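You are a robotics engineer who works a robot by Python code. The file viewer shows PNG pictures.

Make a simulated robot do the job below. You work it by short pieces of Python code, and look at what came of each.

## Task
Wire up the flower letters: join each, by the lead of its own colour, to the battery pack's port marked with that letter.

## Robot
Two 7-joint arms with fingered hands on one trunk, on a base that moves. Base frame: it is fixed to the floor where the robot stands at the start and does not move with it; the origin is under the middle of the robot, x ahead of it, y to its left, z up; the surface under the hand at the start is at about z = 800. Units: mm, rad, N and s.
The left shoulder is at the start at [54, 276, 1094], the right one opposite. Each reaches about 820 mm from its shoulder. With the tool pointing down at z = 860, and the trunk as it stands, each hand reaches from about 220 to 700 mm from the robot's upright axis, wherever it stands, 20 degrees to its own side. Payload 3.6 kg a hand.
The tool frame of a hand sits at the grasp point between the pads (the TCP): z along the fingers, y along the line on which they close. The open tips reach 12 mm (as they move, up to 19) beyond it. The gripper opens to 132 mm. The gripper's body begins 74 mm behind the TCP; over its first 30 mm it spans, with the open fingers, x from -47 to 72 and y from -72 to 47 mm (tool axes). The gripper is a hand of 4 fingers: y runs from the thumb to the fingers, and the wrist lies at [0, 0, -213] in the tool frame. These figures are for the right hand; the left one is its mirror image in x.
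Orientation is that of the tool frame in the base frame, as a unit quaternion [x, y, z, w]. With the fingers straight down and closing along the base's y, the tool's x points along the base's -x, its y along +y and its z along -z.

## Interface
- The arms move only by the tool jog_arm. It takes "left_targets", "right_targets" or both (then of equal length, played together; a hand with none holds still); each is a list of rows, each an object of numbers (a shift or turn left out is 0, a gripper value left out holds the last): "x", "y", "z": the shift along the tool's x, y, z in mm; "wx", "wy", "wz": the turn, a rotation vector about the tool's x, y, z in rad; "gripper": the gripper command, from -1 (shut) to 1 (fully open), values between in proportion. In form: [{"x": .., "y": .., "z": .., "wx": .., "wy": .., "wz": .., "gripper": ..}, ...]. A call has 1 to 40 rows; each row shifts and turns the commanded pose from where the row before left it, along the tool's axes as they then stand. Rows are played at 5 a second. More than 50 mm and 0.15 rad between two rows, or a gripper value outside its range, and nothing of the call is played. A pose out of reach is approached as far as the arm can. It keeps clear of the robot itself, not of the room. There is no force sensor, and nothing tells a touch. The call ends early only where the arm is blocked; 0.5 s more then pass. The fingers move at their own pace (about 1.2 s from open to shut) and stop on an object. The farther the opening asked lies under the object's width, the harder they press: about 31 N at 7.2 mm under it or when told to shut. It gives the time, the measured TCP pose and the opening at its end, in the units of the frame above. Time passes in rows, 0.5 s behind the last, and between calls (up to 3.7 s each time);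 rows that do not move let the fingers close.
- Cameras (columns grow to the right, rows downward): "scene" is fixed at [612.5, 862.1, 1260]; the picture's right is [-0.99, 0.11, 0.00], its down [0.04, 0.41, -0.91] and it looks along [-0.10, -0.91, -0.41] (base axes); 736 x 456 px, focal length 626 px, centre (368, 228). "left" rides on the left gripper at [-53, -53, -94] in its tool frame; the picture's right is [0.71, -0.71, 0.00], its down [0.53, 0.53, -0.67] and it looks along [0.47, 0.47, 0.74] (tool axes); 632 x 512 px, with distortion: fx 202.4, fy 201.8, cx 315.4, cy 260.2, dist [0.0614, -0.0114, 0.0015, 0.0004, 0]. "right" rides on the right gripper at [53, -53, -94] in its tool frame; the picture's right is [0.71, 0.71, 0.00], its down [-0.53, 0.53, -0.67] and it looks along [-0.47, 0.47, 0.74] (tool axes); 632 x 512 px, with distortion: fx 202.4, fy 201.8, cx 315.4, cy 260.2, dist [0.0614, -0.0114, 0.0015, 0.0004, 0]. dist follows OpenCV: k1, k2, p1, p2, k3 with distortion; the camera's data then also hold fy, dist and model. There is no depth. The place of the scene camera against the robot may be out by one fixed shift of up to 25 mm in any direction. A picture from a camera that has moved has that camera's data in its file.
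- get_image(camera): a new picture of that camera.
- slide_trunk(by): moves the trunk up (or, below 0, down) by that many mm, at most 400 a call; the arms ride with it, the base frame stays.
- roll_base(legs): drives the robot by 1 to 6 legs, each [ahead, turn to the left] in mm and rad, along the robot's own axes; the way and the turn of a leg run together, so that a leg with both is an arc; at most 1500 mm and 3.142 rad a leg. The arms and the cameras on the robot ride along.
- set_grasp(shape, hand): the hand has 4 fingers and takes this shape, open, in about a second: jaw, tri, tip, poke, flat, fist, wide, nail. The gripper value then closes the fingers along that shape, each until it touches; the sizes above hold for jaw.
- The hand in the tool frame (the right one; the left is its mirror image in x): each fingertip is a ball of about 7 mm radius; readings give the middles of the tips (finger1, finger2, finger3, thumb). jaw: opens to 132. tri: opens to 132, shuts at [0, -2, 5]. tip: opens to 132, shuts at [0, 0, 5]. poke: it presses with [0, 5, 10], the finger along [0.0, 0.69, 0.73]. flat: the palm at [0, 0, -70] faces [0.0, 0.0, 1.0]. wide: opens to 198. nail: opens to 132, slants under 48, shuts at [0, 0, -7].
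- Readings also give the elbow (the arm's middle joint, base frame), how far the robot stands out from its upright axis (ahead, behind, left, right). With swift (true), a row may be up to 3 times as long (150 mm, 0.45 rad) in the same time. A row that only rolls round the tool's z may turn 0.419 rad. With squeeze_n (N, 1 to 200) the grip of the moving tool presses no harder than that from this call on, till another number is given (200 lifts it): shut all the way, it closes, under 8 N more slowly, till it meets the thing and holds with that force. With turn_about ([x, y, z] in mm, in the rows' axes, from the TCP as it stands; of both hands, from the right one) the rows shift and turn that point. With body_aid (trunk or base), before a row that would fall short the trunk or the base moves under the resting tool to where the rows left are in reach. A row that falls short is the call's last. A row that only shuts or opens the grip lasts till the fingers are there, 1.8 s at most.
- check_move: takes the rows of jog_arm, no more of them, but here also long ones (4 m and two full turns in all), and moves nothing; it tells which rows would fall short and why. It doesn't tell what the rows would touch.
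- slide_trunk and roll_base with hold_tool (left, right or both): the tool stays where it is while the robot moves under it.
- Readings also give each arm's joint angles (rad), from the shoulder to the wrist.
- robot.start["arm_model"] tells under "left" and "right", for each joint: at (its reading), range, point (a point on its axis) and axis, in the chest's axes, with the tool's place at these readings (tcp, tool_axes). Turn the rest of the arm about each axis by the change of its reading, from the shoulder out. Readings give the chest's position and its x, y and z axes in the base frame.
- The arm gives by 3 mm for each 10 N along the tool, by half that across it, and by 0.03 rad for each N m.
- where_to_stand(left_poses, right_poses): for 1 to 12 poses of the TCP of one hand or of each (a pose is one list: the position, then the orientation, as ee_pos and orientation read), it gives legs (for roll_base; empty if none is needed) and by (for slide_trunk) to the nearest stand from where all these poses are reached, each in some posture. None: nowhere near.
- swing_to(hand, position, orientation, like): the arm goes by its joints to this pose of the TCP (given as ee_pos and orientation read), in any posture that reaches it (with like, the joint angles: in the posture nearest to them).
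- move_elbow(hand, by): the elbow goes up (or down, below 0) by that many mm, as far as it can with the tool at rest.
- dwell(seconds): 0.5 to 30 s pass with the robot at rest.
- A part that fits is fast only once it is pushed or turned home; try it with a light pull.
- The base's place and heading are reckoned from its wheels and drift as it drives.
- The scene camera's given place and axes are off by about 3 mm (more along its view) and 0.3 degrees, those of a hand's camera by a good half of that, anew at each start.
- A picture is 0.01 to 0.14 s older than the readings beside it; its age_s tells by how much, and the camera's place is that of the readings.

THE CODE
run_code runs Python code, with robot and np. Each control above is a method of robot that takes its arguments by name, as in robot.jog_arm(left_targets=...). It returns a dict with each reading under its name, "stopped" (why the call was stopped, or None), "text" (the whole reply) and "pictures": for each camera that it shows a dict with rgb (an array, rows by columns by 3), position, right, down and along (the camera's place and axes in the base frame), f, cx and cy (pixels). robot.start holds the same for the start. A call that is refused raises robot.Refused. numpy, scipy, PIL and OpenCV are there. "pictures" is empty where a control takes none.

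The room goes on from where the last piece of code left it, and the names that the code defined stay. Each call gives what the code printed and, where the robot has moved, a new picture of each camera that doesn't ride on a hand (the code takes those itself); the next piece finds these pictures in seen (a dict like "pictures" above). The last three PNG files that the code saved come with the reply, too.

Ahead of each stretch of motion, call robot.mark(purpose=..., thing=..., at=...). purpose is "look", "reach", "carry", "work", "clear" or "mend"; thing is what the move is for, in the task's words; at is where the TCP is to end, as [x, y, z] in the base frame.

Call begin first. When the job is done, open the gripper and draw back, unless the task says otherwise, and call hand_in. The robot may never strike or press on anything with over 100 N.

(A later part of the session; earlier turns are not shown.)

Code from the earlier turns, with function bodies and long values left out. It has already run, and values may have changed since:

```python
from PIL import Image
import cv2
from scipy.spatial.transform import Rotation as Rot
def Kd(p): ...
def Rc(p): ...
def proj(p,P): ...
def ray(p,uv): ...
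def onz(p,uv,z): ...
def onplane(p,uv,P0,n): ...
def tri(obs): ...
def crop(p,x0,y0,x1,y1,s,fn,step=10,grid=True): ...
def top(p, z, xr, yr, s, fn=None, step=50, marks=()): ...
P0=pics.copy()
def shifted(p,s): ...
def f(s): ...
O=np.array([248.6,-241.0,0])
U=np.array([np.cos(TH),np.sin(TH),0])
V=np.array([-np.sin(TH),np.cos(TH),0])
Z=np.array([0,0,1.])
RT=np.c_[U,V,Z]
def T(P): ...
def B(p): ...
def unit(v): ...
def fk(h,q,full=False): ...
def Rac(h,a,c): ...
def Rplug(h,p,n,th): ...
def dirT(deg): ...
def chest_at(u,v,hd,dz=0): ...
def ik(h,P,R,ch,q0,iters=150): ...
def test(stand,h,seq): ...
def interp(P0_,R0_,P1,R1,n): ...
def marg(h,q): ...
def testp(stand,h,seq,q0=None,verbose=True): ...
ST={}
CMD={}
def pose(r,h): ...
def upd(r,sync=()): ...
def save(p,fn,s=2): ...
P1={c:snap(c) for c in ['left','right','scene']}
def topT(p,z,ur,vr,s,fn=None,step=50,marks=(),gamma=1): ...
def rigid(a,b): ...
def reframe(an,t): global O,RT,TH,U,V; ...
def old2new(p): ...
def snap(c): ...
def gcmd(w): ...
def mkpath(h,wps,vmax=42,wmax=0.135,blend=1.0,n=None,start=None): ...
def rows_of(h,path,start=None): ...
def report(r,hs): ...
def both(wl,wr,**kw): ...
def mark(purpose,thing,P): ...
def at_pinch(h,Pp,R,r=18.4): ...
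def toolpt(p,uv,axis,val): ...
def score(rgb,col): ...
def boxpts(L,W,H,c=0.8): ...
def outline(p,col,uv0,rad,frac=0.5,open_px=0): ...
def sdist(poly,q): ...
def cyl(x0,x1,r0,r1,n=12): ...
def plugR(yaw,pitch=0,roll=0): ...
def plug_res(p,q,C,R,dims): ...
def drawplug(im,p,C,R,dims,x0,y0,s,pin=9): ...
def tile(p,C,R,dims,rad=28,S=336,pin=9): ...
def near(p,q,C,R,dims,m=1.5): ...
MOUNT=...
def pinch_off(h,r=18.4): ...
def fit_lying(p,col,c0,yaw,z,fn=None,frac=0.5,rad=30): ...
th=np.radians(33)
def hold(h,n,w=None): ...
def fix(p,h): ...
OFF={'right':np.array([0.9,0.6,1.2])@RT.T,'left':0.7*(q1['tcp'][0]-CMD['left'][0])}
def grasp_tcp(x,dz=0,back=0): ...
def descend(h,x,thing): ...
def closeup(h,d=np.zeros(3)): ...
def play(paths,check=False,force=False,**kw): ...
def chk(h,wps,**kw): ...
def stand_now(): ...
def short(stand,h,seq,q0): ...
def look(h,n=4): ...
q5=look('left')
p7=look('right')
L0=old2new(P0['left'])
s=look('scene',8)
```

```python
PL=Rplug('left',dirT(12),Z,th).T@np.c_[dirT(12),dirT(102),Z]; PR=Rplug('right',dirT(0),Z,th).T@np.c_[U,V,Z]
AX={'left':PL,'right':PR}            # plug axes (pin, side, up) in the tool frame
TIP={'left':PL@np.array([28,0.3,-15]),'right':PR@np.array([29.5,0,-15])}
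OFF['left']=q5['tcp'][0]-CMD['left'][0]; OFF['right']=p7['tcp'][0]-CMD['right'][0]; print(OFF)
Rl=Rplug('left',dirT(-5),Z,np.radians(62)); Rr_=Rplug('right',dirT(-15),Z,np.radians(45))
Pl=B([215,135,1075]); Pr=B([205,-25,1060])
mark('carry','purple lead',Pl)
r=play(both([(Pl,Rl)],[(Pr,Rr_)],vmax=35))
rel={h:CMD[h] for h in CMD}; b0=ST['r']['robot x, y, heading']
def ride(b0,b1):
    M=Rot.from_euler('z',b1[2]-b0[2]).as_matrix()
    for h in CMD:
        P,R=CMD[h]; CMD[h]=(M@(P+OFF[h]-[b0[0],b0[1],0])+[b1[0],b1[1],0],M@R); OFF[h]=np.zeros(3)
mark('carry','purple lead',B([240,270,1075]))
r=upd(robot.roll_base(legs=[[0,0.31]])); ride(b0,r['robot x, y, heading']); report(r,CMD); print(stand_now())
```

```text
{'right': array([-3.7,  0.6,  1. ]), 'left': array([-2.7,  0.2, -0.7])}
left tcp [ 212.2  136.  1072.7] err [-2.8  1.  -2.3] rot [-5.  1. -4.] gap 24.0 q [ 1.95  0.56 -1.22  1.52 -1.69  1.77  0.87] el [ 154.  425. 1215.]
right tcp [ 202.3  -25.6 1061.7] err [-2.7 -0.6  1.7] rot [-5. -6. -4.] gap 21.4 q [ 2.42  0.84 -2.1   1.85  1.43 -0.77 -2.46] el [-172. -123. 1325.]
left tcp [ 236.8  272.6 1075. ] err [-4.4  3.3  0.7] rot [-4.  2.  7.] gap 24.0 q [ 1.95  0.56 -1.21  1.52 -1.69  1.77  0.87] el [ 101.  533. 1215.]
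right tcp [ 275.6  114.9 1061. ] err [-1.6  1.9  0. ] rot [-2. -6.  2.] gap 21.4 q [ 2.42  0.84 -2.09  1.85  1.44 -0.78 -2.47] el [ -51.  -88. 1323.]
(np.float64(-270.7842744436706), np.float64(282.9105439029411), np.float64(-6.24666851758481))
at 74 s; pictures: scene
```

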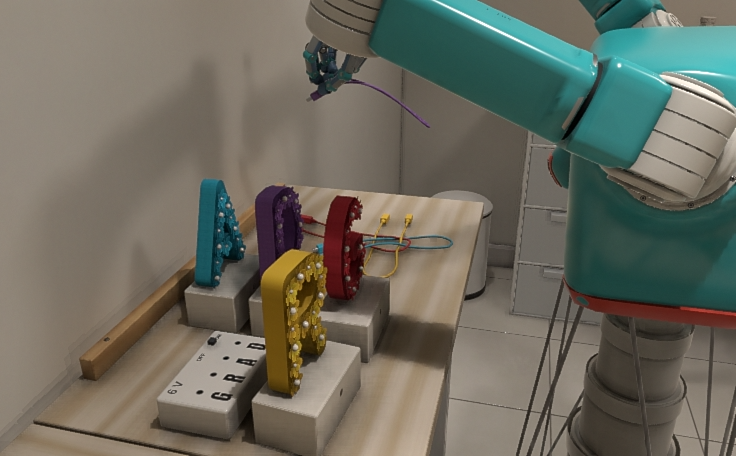

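```python
q6=look('left'); p8=look('right'); save(q6,'a.png'); save(p8,'b.png')
print(T(q6['tcp'][0]),T(p8['tcp'][0]))
topT(p8,800,(-20,420),(-20,460),2.5,'c.png',marks=[(383,74),(406,1.3),(308,226),(300,182)])
```

```text
[ 237.3  272.  1074.1] [ 276.   115.3 1061.2]
at 77 s; pictures: a.png, b.png, c.png
```

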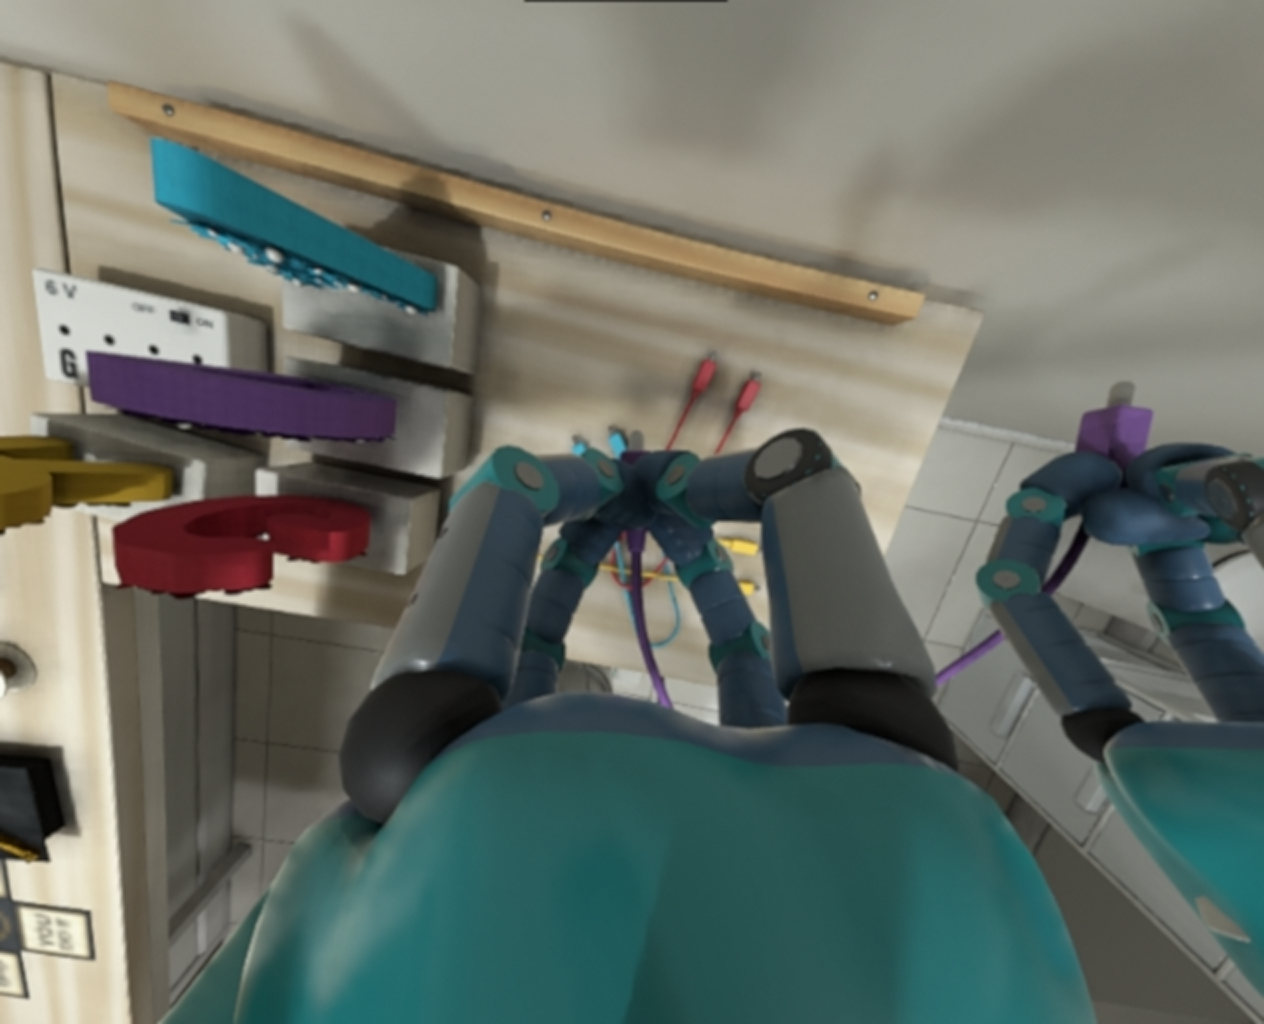

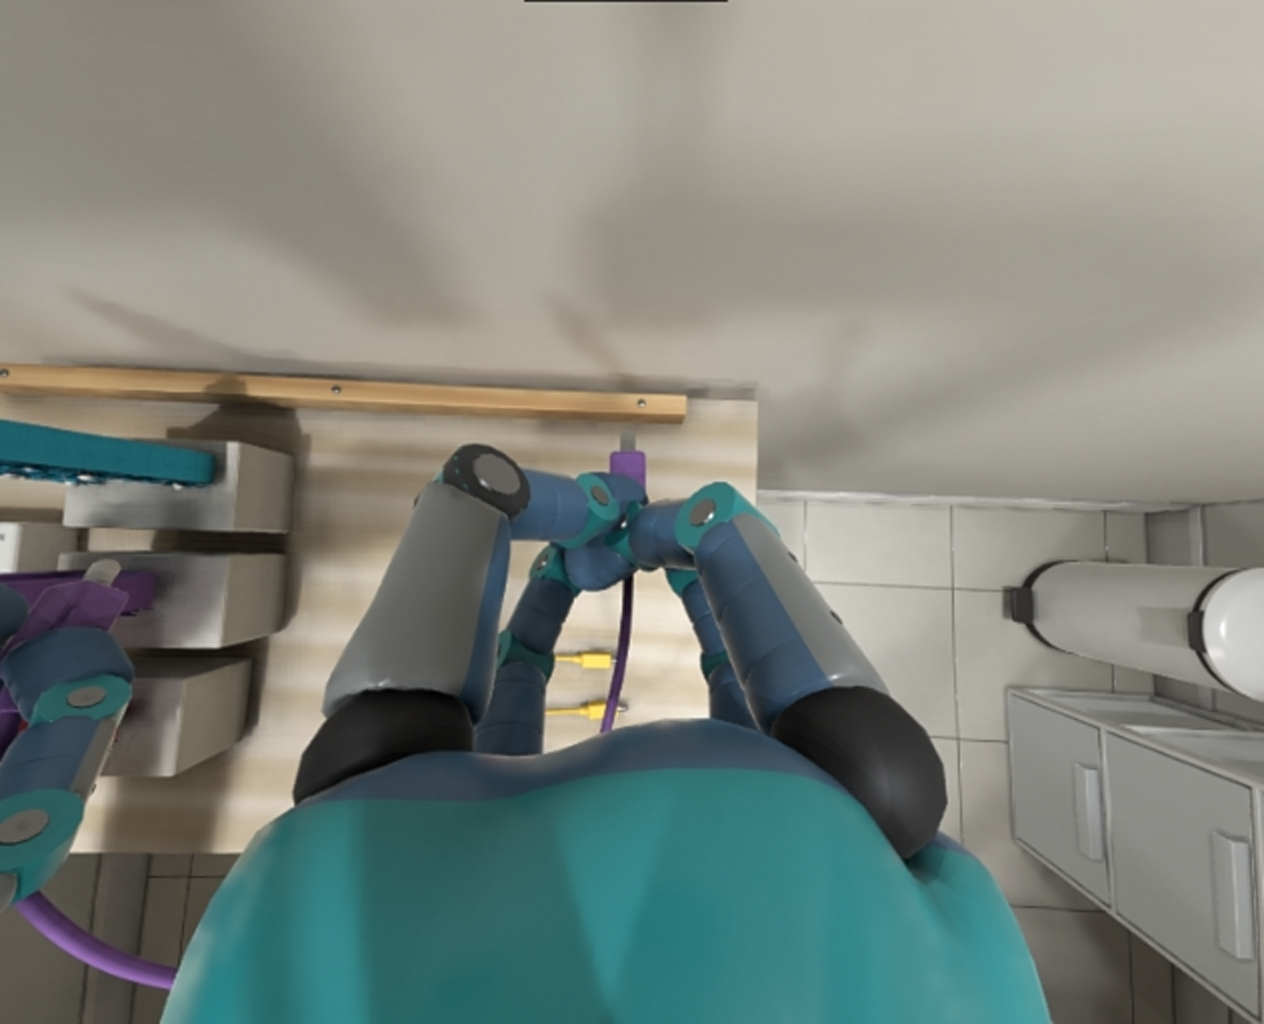

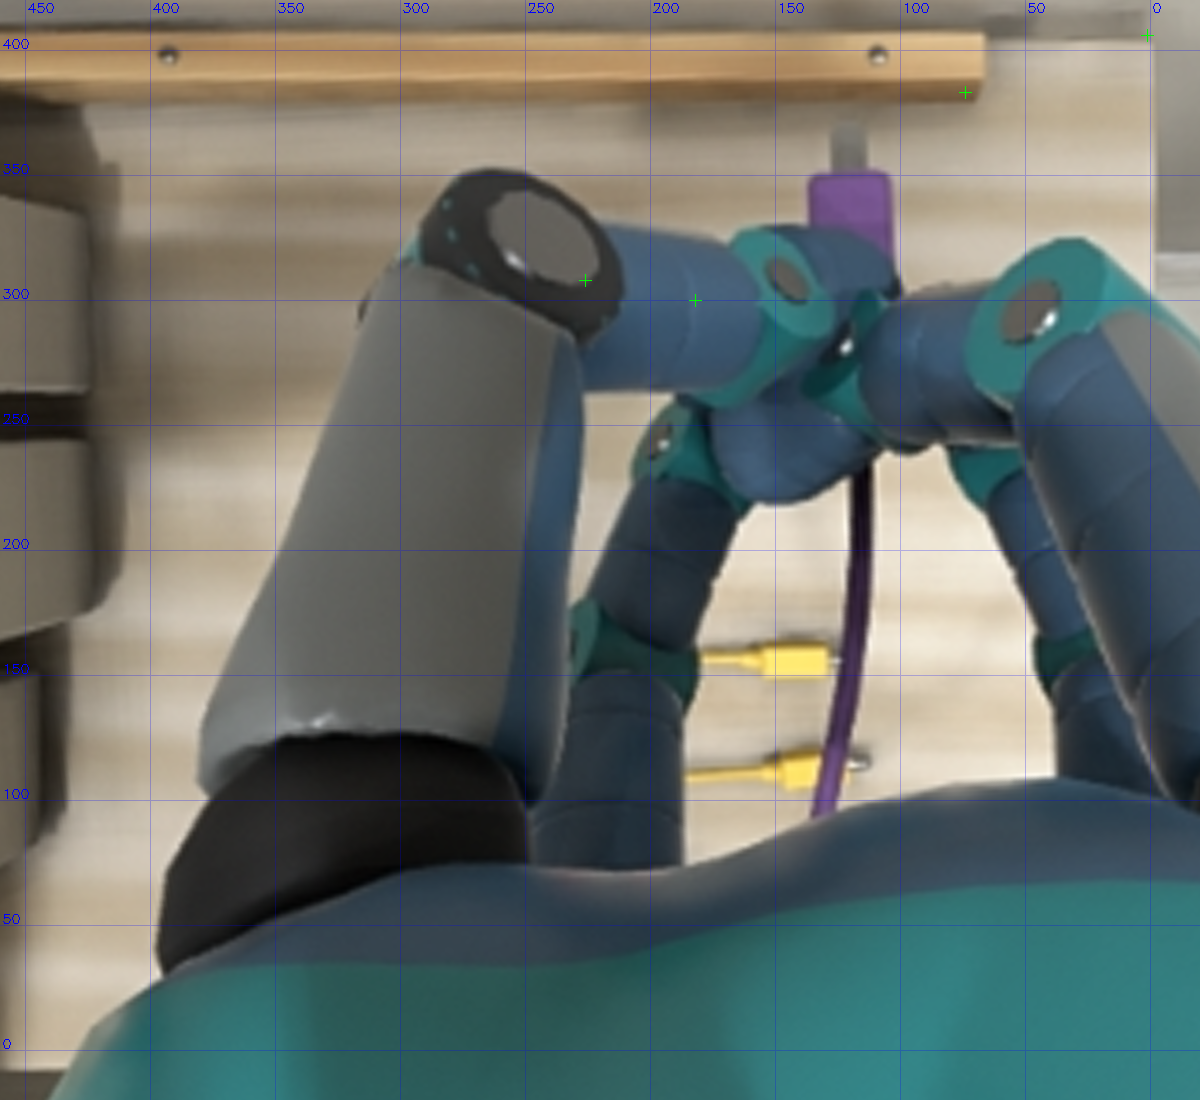

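```python
crop(q6,0,110,260,310,5,'a.png',20)
for z in (836,840,843): print(z,[T(onz(q6,uv,z))[:2] for uv in ((98.7,179.6),(76.7,174.6),(54.6,169.8),(32.2,164.7))])
for k,a,b in (('A_ftr',(222,184.5),(116.5,264)),('D_ftr',(221.5,238),(109.5,323)),('G_ftr',(203.5,286),(85,387))):
    X,e=tri([(q6,a),(p8,b)]); print(k,T(X),e)
crop(p8,0,200,170,440,5,'b.png',20)
s=look('scene',6); crop(s,280,20,470,150,6,'c.png',10)
```

```text
836 [array([227.9, 618.3]), array([227.9, 649.1]), array([227.6, 679.7]), array([227.8, 710.2])]
840 [array([228.2, 614.5]), array([228.2, 645. ]), array([228. , 675.2]), array([228.1, 705.4])]
843 [array([228.5, 611.7]), array([228.5, 641.9]), array([228.2, 671.8]), array([228.4, 701.8])]
A_ftr [264.8 432.2 841.7] [array([ 0. , -0.3]), array([-0. ,  0.3])]
D_ftr [178.9 418.4 856.9] [array([-0.2,  1.3]), array([ 0.4, -1.5])]
G_ftr [ 89.7 438.1 859.5] [array([-0.3,  1.3]), array([ 0.8, -1.9])]
at 80 s; pictures: a.png, b.png, c.png
```

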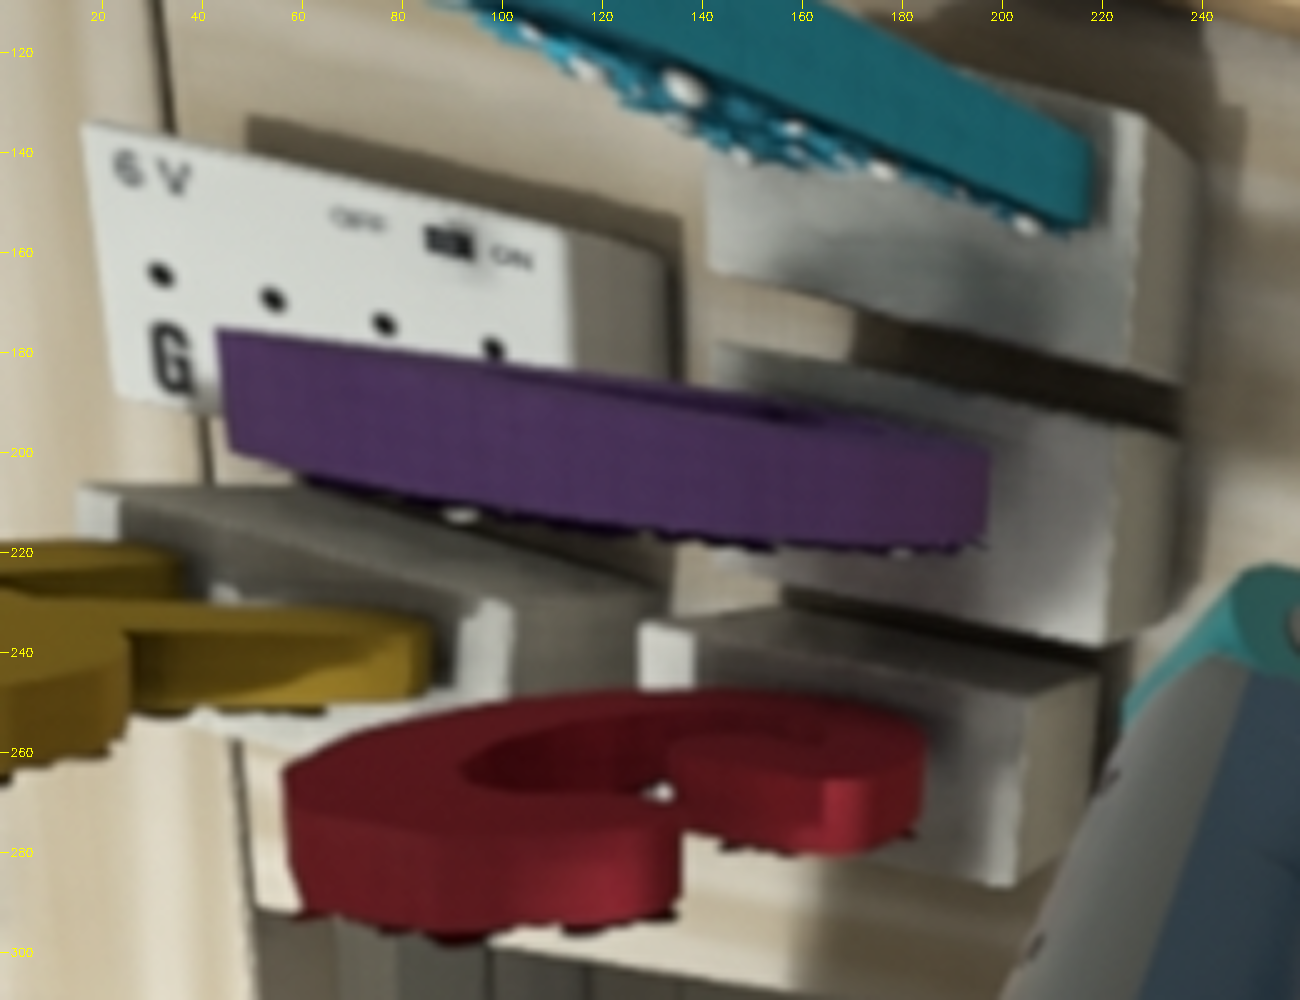

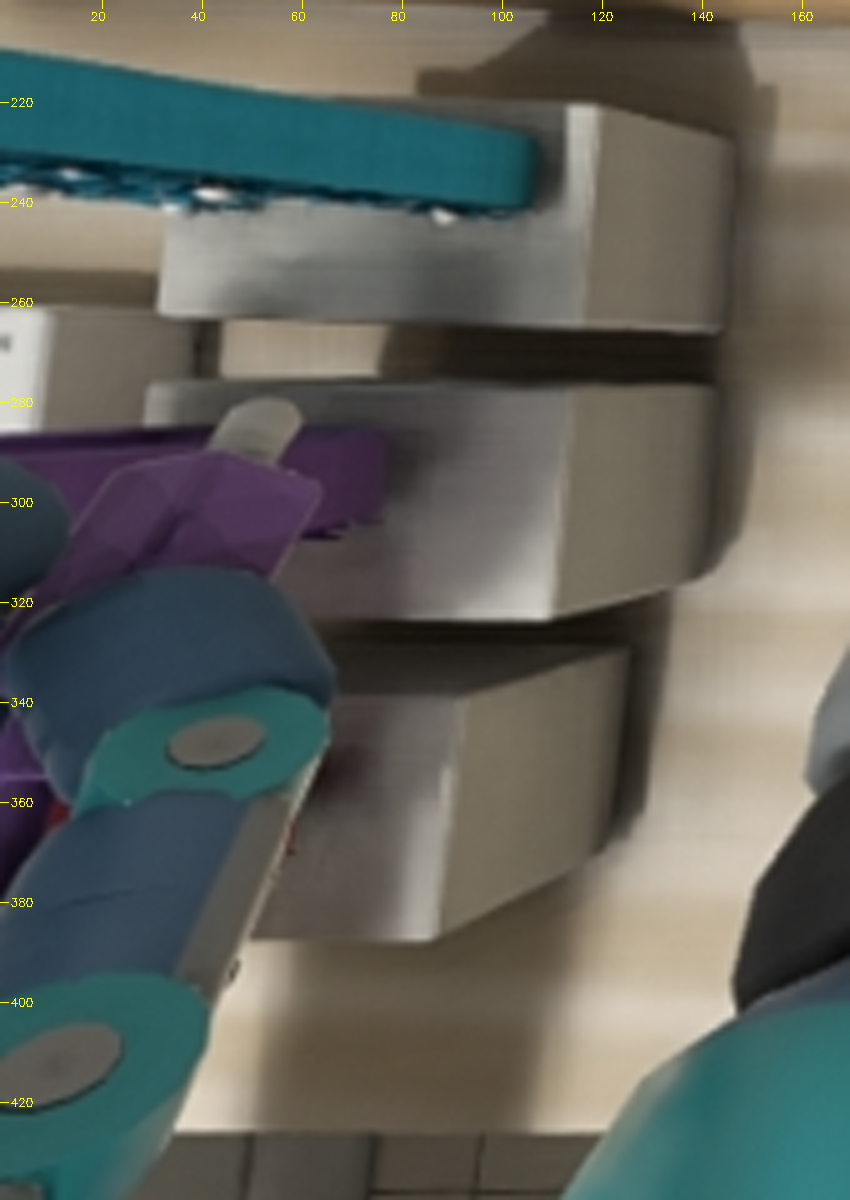

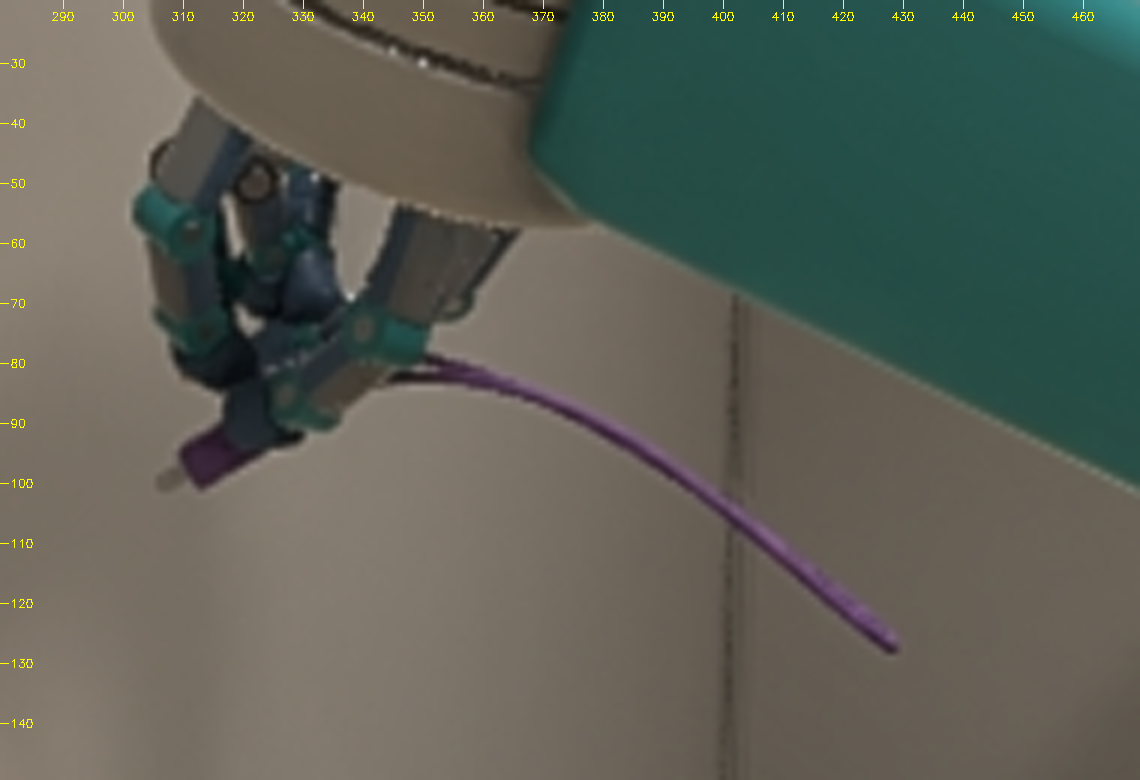

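```python
from scipy.optimize import minimize
reframe(np.radians(0.3),np.array([-2.5,0.0]))
NSEG=26; LEN=410.
BOXES=[] # (cu,cv,yaw,hu,hv,z0,z1)
def letter_boxes(cu,cv,yaw=0,hw=47):
    a=np.radians(yaw); return [(cu,cv,a,34,59,700,852),(cu+12*np.cos(a),cv+12*np.sin(a),a,16,hw,800,985)]
def world(D=(216,479,0),A=(305,482,0),G=(125,500,0),R=(128,660,-5)):
    return letter_boxes(*D)+letter_boxes(*A,hw=35)+letter_boxes(*G)+letter_boxes(*R)+[(228,660,0,38,62,700,840)]
def rod(X0,ends,Lg=75,boxes=(),L=LEN):
    h=L/NSEG; X=X0.copy()
    (a,da),(b,db)=ends
    X[0]=a; X[1]=a+da*h; X[-1]=b; X[-2]=b+db*h
    EI=Lg**3; ks=EI/h**3*30; kc=EI/h**3*3
    def f(x):
        Y=X.copy(); Y[2:-2]=x.reshape(-1,3); G=np.zeros_like(Y)
        c=Y[:-2]-2*Y[1:-1]+Y[2:]; E=EI/(2*h**3)*(c**2).sum(); g=EI/h**3*c; G[:-2]+=g; G[1:-1]-=2*g; G[2:]+=g
        d=Y[1:]-Y[:-1]; l=np.linalg.norm(d,axis=1); E+=ks/2*((l-h)**2).sum(); g=(ks*(l-h)/l)[:,None]*d; G[1:]+=g; G[:-1]-=g
        E+=h*Y[:,2].sum(); G[:,2]+=h
        pen=np.maximum(802-Y[:,2],0)*(Y[:,0]>0); E+=kc/2*(pen**2).sum(); G[:,2]-=kc*pen
        for cu,cv,an,hu,hv,z0,z1 in boxes:
            ca,sa=np.cos(an),np.sin(an); lu=(Y[:,0]-cu)*ca+(Y[:,1]-cv)*sa; lv=-(Y[:,0]-cu)*sa+(Y[:,1]-cv)*ca
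            D=np.c_[hu+3-np.abs(lu),hv+3-np.abs(lv),z1+3-Y[:,2]]; k=D.argmin(1); p=np.maximum(D.min(1),0)
            n=np.where((k==0)[:,None],np.sign(lu)[:,None]*[ca,sa,0],np.where((k==1)[:,None],np.sign(lv)[:,None]*[-sa,ca,0],[0,0,1.]))
            E+=kc/2*(p**2).sum(); G-=kc*p[:,None]*n
        return E/1e3,G[2:-2].ravel()/1e3
    X[2:-2]=minimize(f,X[2:-2].ravel(),jac=True,method='L-BFGS-B',options=dict(maxiter=1500,ftol=1e-13,gtol=1e-5)).x.reshape(-1,3)
    return X
def tail(h,P,R):
    p=R@AX[h][:,0]; return T(P+R@TIP[h]-p*43),-(p@RT)
def init_rod(e):
    t=np.linspace(0,1,NSEG+1)[:,None]; (a,da),(b,db)=e
    return (1-t)**3*a+3*t*(1-t)**2*(a+da*200)+3*t*t*(1-t)*(b+db*200)+t**3*b
for h,p in (('left',q6),('right',p8)): CMD[h]=p['tcp']; OFF[h]=np.zeros(3)
e=[tail(h,*CMD[h]) for h in ('left','right')]
s=look('scene',2)
for Lg in (60,75,90,105):
    X=rod(init_rod(e),e,Lg); uv=proj(s,O+X@RT.T); print(Lg,uv[uv[:,0].argmax()],X[NSEG//2])
```

```text
60 [380.1 159. ] [166.4 192.3 934.1]
75 [400.3 146. ] [134.2 187.1 956.9]
90 [418.2 127.8] [107.2 179.2 986.9]
105 [429.7 107.5] [  90.8  171.3 1018.7]
at 82 s; pictures: none, as the robot has not moved
```

```python
LEN=425.
def tcp_for(h,tip,p,n):
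    """tool pose with the pin's tip at tip (table coords), pin along p, plug's up along n"""
    p=unit(p); n=unit(n-p*(n@p)); R=np.c_[p,np.cross(n,p),n]@AX[h].T
    return B(tip)-R@TIP[h],R
def drawscene(Xs,boxes,fn):
    sc=1.6; im1=np.full((int(470*sc),int(600*sc),3),255,np.uint8); im2=np.full((int(330*sc),int(600*sc),3),255,np.uint8)
    f1=lambda P:np.c_[(760-P[:,1])*sc,(420-P[:,0])*sc].astype(np.int32); f2=lambda P:np.c_[(760-P[:,1])*sc,(1120-P[:,2])*sc].astype(np.int32)
    for cu,cv,an,hu,hv,z0,z1 in boxes:
        c=np.array([[1,1],[1,-1],[-1,-1],[-1,1]])*[hu,hv]@np.array([[np.cos(an),np.sin(an)],[-np.sin(an),np.cos(an)]])+[cu,cv]
        cv2.polylines(im1,[f1(c)],True,(90,90,90),1)
        cv2.polylines(im2,[f2(np.array([[0,cv-hv,800],[0,cv+hv,800],[0,cv+hv,z1],[0,cv-hv,z1]]))],True,(90,90,90),1)
    for i,X in enumerate(Xs):
        t=i/max(1,len(Xs)-1); col=(int(255*t),60,int(255*(1-t)))
        cv2.polylines(im1,[f1(X)],False,col,2 if t==1 else 1,cv2.LINE_AA); cv2.polylines(im2,[f2(X)],False,col,2 if t==1 else 1,cv2.LINE_AA)
    im=np.vstack([im1,im2]); Image.fromarray(im).save(fn)
def simrod(paths,X=None,boxes=None,every=2,fixed=None):
    boxes=world() if boxes is None else boxes; Xs=[]; n=max(len(p) for p in paths.values())
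    for i in range(n):
        e=[]
        for h in ('left','right'):
            if fixed and h in fixed: e.append(fixed[h])
            else: e.append(tail(h,*(paths[h][min(i,len(paths[h])-1)][:2] if h in paths else CMD[h])))
        X=rod(init_rod(e) if X is None else X,e,90,boxes,LEN)
        if i%every==0 or i==n-1: Xs.append(X)
    return Xs
def pitched(yaw,pit): d=dirT(yaw); a=np.radians(pit); return d*np.cos(a)-Z*np.sin(a), d*np.sin(a)+Z*np.cos(a)
hover=tcp_for('left',[231,612,870],-Z,dirT(75))
wl=[tcp_for('left',[235,450,1035],*pitched(50,65)),tcp_for('left',[231,600,1020],*pitched(72,88)),tcp_for('left',[231,612,960],-Z,dirT(75)),hover]
for fn,wr in (('a.png',[tcp_for('right',[320,280,980],*pitched(0,10)),tcp_for('right',[320,340,900],*pitched(0,0))]),('b.png',[tcp_for('right',[290,270,980],*pitched(-10,10)),tcp_for('right',[280,320,900],*pitched(-20,0))])):
    pth=both(wl,wr,vmax=35); Xs=simrod(pth); drawscene(Xs,world(),fn)
```

```text
at 82 s; pictures: a.png, b.png
```

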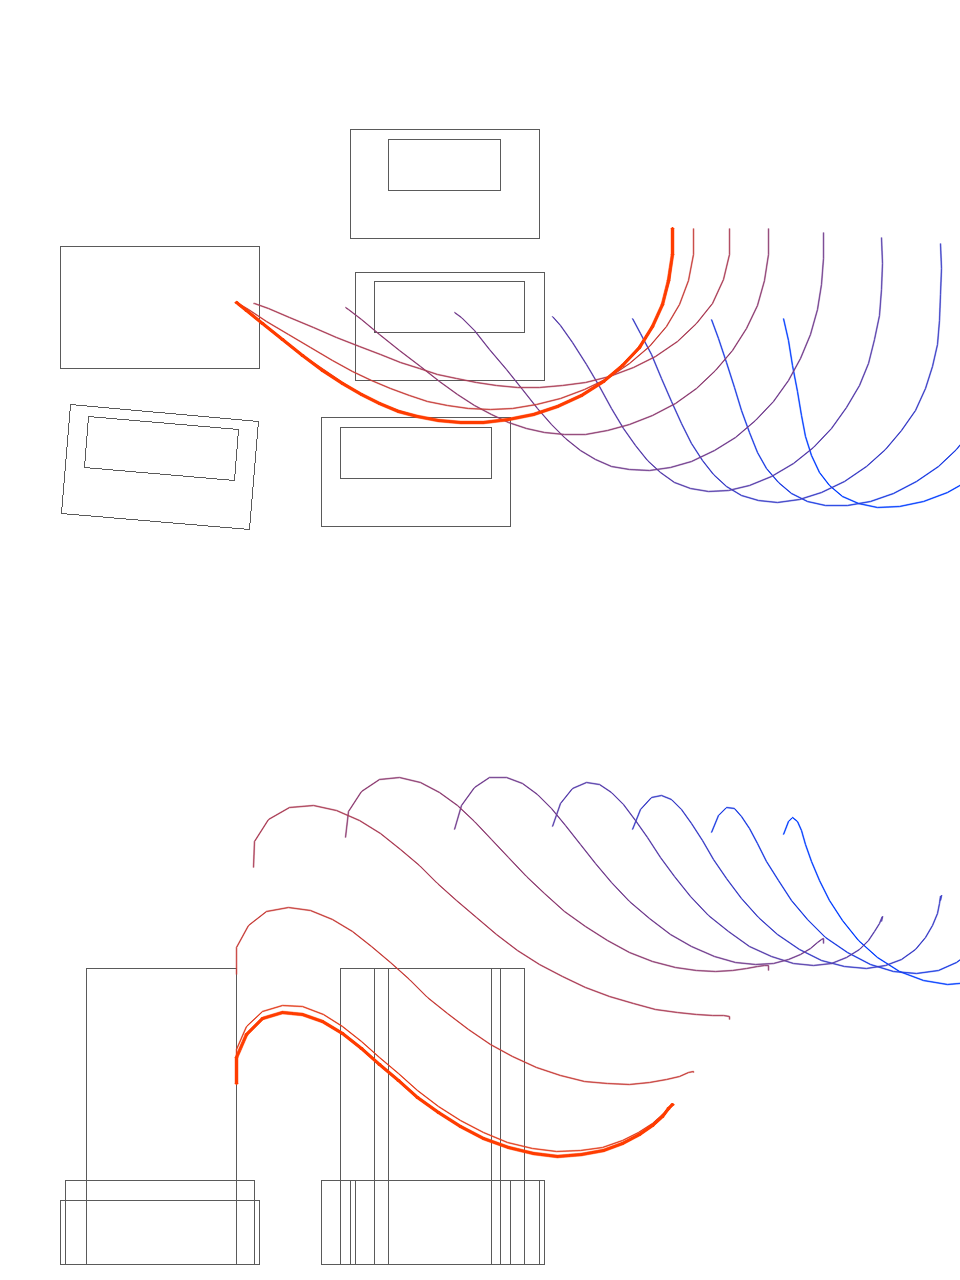

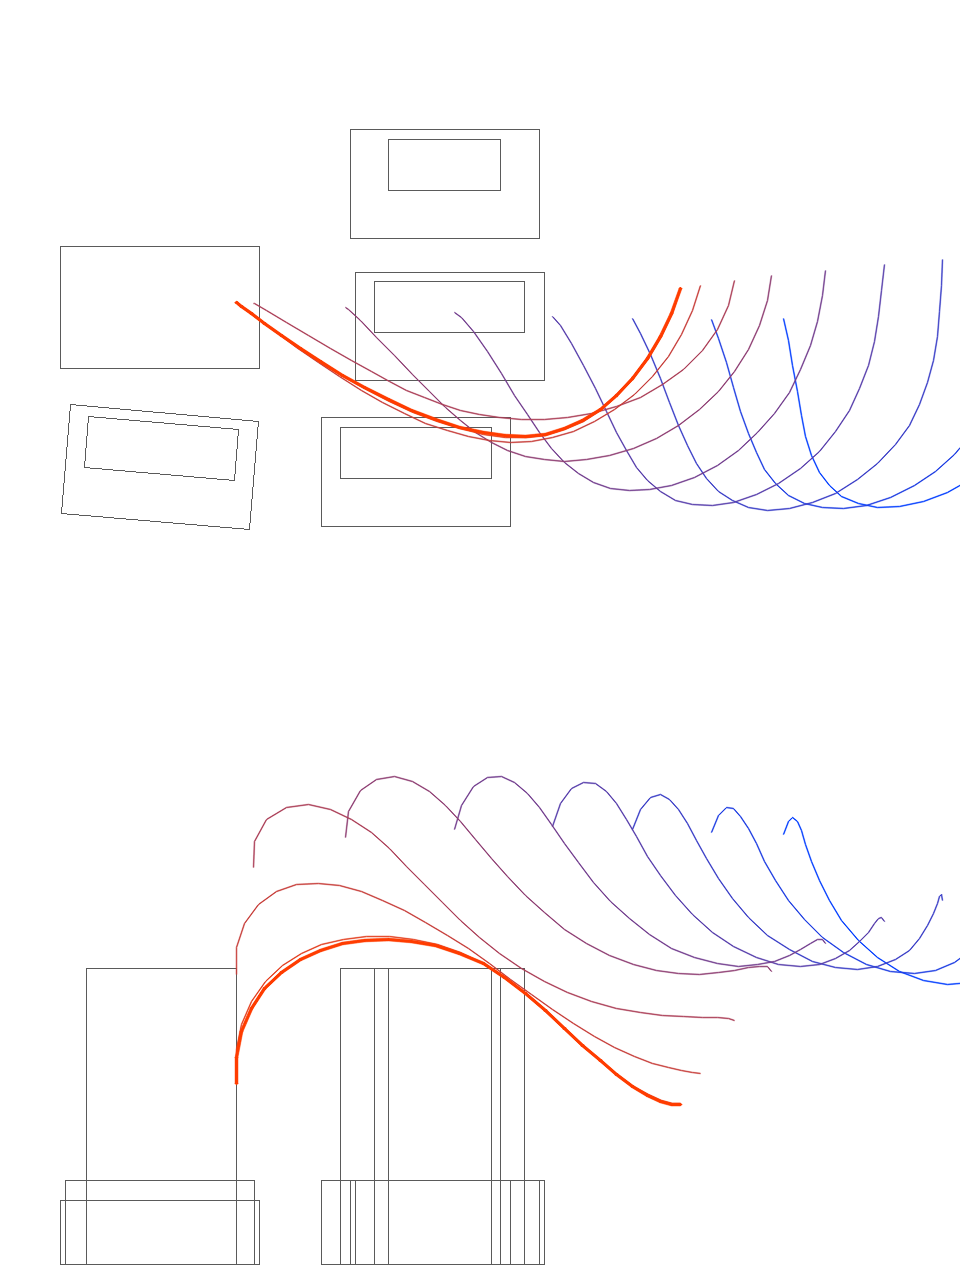

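```python
hover=tcp_for('left',[231,612,870],-Z,dirT(75))
wl=[tcp_for('left',[240,450,1040],*pitched(50,65)),tcp_for('left',[236,600,1025],*pitched(72,88)),tcp_for('left',[231,612,960],-Z,dirT(75)),hover+(None,25)]
wr=[tcp_for('right',[325,275,985],*pitched(0,10)),tcp_for('right',[328,335,900],*pitched(0,0))]
pth=both(wl,wr,vmax=35)
mark('carry','purple lead',hover[0])
r=play(pth)
```

```text
left tcp [235.4 627.1 897.3] err [ 0.3  0.7 -0.7] rot [-0.  4. -1.] gap 24.0 q [ 1.19  1.47 -1.19  1.46 -0.86  1.41  0.8 ] el [ -13.  815. 1114.]
right tcp [299.1 336.2 914.6] err [ 0.6  1.2 -0.4] rot [ 1.  4. -1.] gap 21.4 q [ 1.95  0.12 -1.76  1.39  0.85 -1.19 -2.02] el [  48.   84. 1154.]
at 87 s; pictures: scene
```

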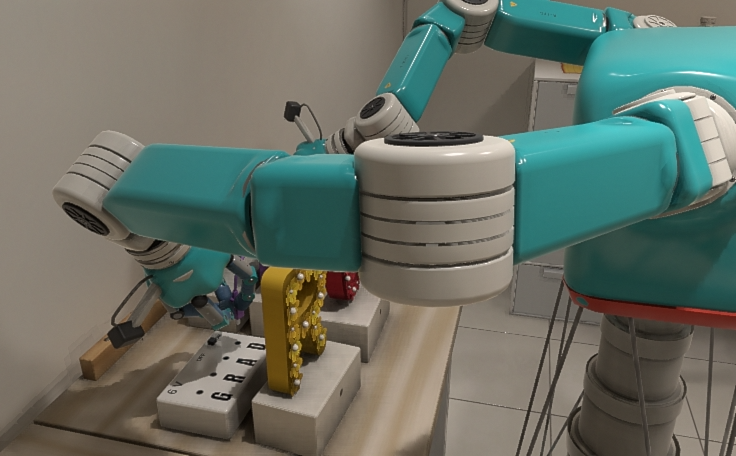

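```python
q7=look('left'); p9=look('right'); s7=look('scene',6)
save(q7,'a.png'); crop(s7,150,230,310,420,6,'b.png',10); save(p9,'c.png')
print(T(q7['tcp'][0]),T(p9['tcp'][0]))
```

```text
[233.6 624.8 897.6] [298.4 336.2 914.3]
at 90 s; pictures: a.png, b.png, c.png
```

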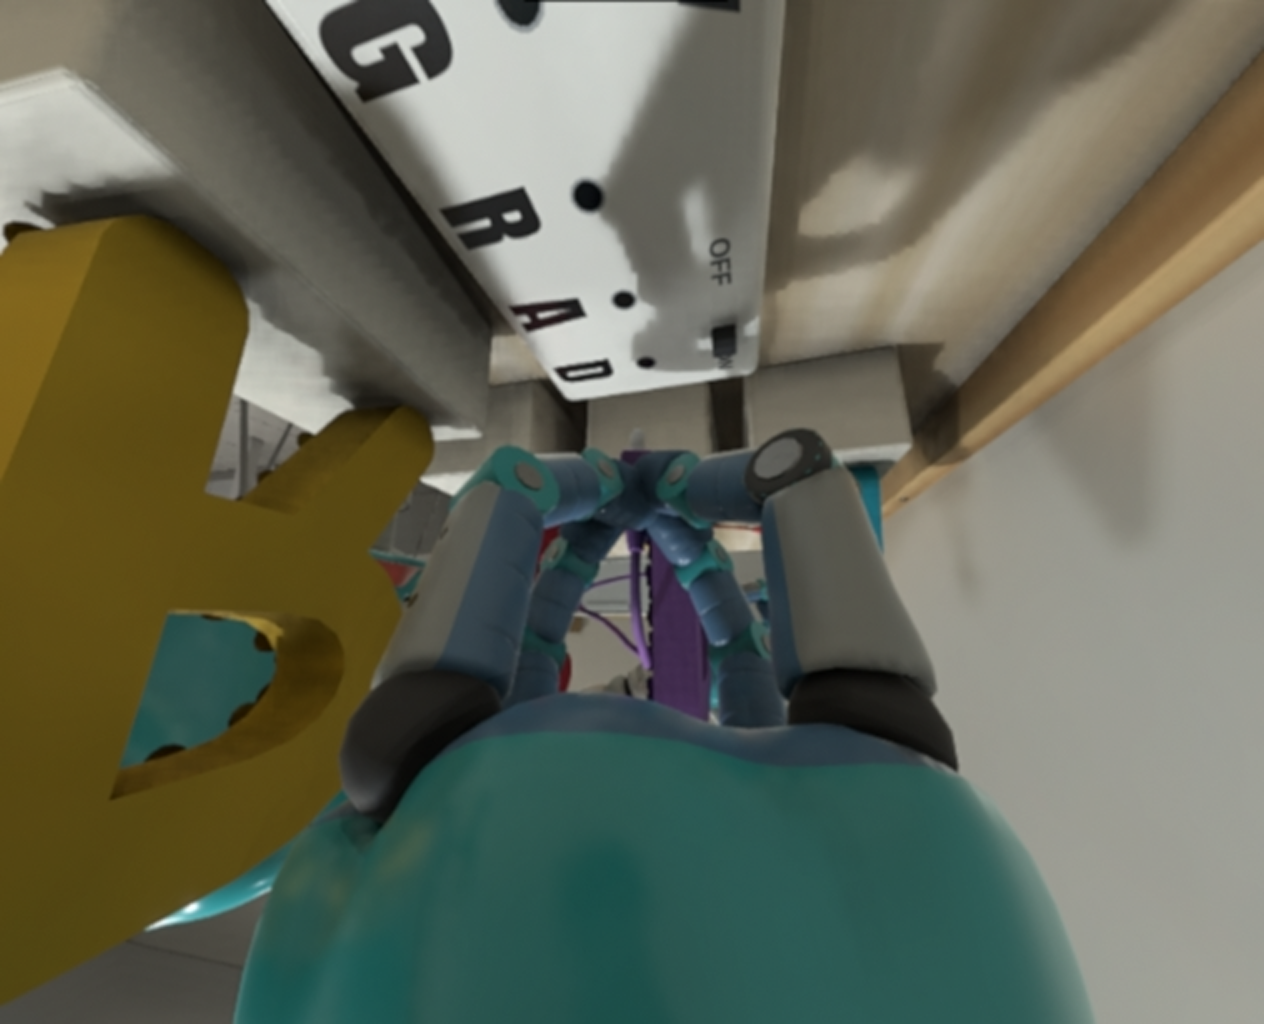

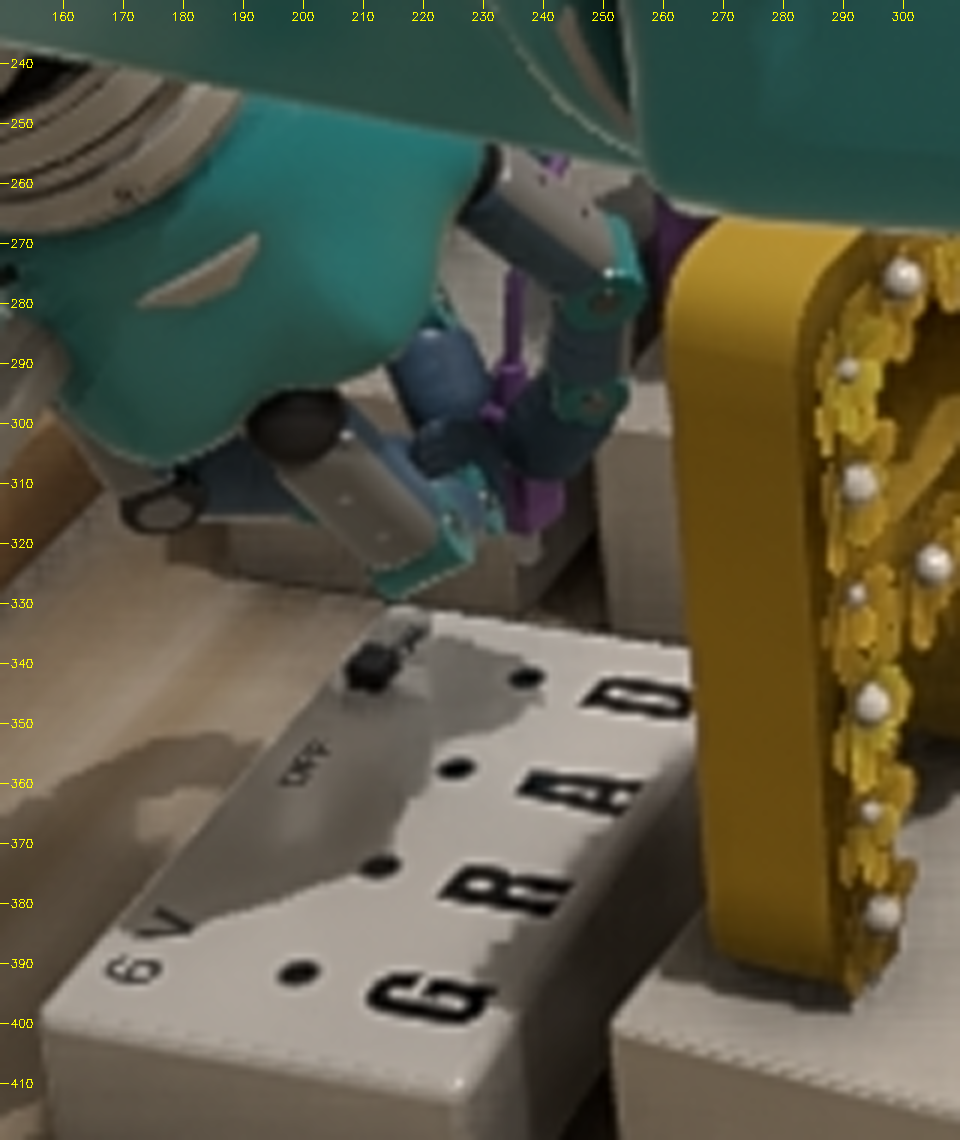

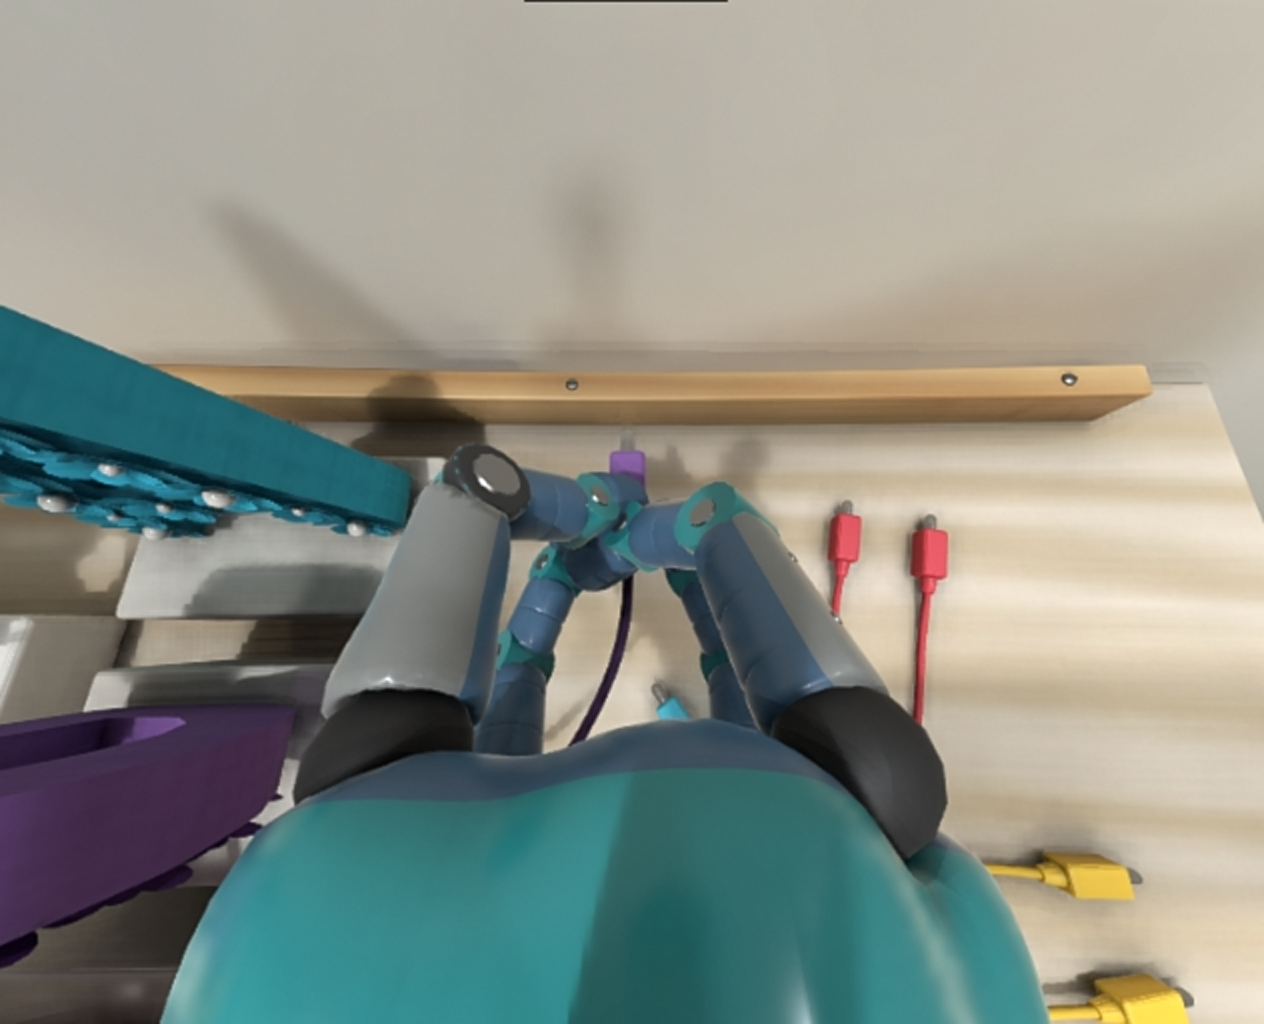

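```python
def blob(p,uv,rad=8):
    x0,y0=int(round(uv[0]))-rad,int(round(uv[1]))-rad
    g=p['rgb'][y0:y0+2*rad+1,x0:x0+2*rad+1].astype(np.float32).mean(2); s=8
    G=cv2.resize(g,None,fx=s,fy=s,interpolation=cv2.INTER_CUBIC)
    c=(rad*s+s//2,)*2; lo=G[c[0]-2*s:c[0]+2*s,c[1]-2*s:c[1]+2*s].min(); hi=np.percentile(G,35)
    m=(G<(lo+hi)/2).astype(np.uint8); n,lab,st,ce=cv2.connectedComponentsWithStats(m)
    k=1+np.argmin([np.hypot(*(ce[i]-c)) for i in range(1,n)])
    return (ce[k]+.5)/s-.5+[x0,y0], st[k,2:4]/s
def usecmd(p,h):
    q=dict(p); P,R=p['cmd']; m,M=MOUNT[h]; q['tcp']=(P,R); q['position']=P+R@m; q['right'],q['down'],q['along']=M@R.T
    return fix(q,h)
hs=[blob(q7,uv,r) for uv,r in (((322.7,181),8),((311.5,149.5),10),((293.7,97.5),13))]; print(hs)
qc=usecmd(q7,'left')
for z in (836,838,840,842,844):
    X=np.array([T(onz(qc,h[0],z)) for h in hs]); print(z,X[:,:2].ravel(),np.linalg.norm(np.diff(X,axis=0),axis=1).round(2))
P,R=CMD['left']; print('tip',T(P+R@TIP['left']),proj(qc,P+R@TIP['left']))
crop(q7,280,160,380,260,10,'a.png',10)
```

```text
[(array([322.8, 180.8]), array([8.2, 4.9])), (array([311.5, 149.5]), array([10.6,  8. ])), (array([293.9,  97.7]), array([14. , 13.8]))]
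836 [233.2 605.  233.1 636.1 233.4 667.5] [31.1 31.4]
838 [233.8 607.6 233.7 638.1 234.  668.9] [30.5 30.8]
840 [234.4 610.2 234.3 640.2 234.6 670.3] [29.9 30.1]
842 [234.9 612.9 234.9 642.2 235.2 671.7] [29.3 29.5]
844 [235.5 615.5 235.5 644.2 235.8 673.1] [28.7 28.9]
tip [231. 612. 870.] [[317.8 217.2]]
at 90 s; pictures: a.png
```

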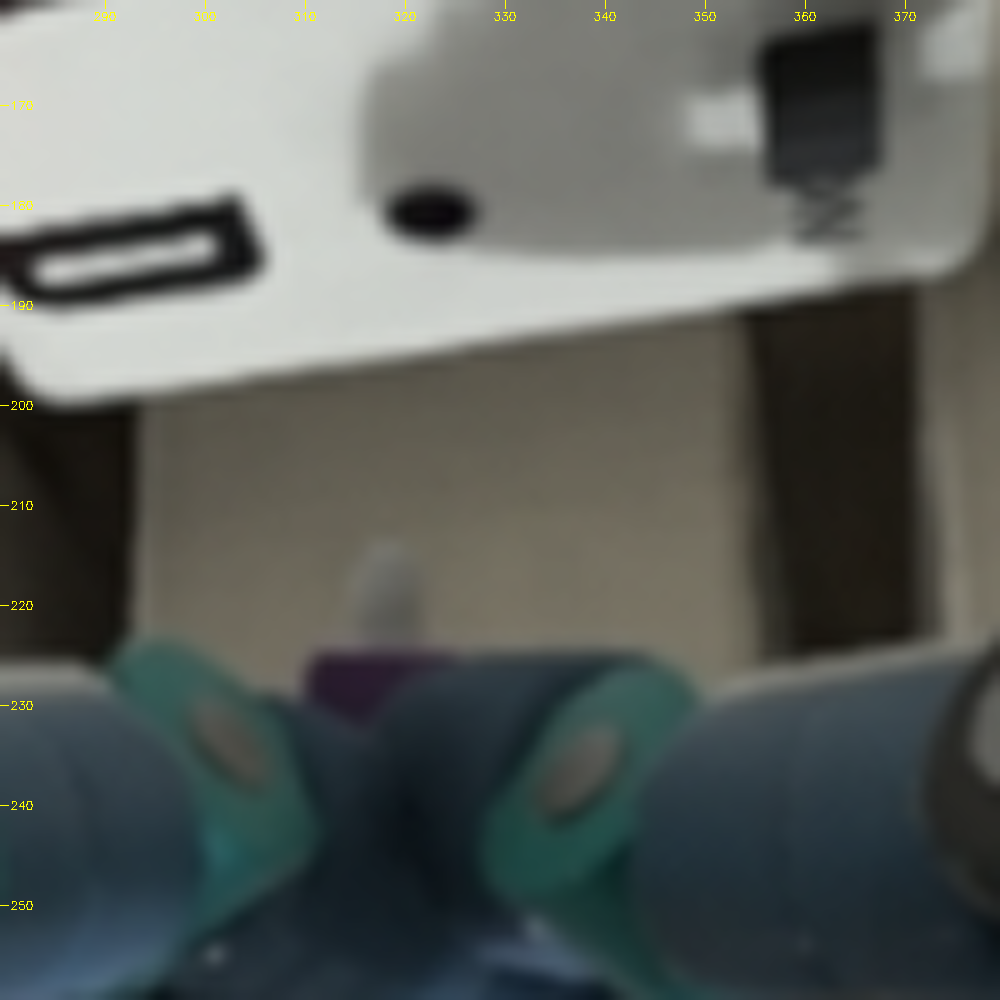

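```python
TIP['left']=PL@np.array([29.6,0.3,-15])
def tipnow(h): P,R=CMD[h]; return T(P+R@TIP[h])
def movetip(h,tip,vmax=12,w=None):
    P,R=CMD[h]; return mkpath(h,[(B(tip)-R@TIP[h],R,w)],vmax=vmax,blend=0.7)
pth=movetip('left',[234.4,610.2,844],10)
mark('carry','purple lead',pth[-1][0])
r=play({'left':pth})
q8=look('left'); s8=look('scene',8)
crop(q8,280,170,380,260,10,'a.png',10); crop(s8,205,300,270,370,14,'b.png',5)
```

```text
left tcp [238.7 624.1 872.9] err [ 0.1 -0.5 -0.7] rot [ 2.  3. -1.] gap 24.0 q [ 1.16  1.43 -1.2   1.44 -0.88  1.37  0.78] el [  -8.  811. 1101.]
at 94 s; pictures: scene, a.png, b.png
```

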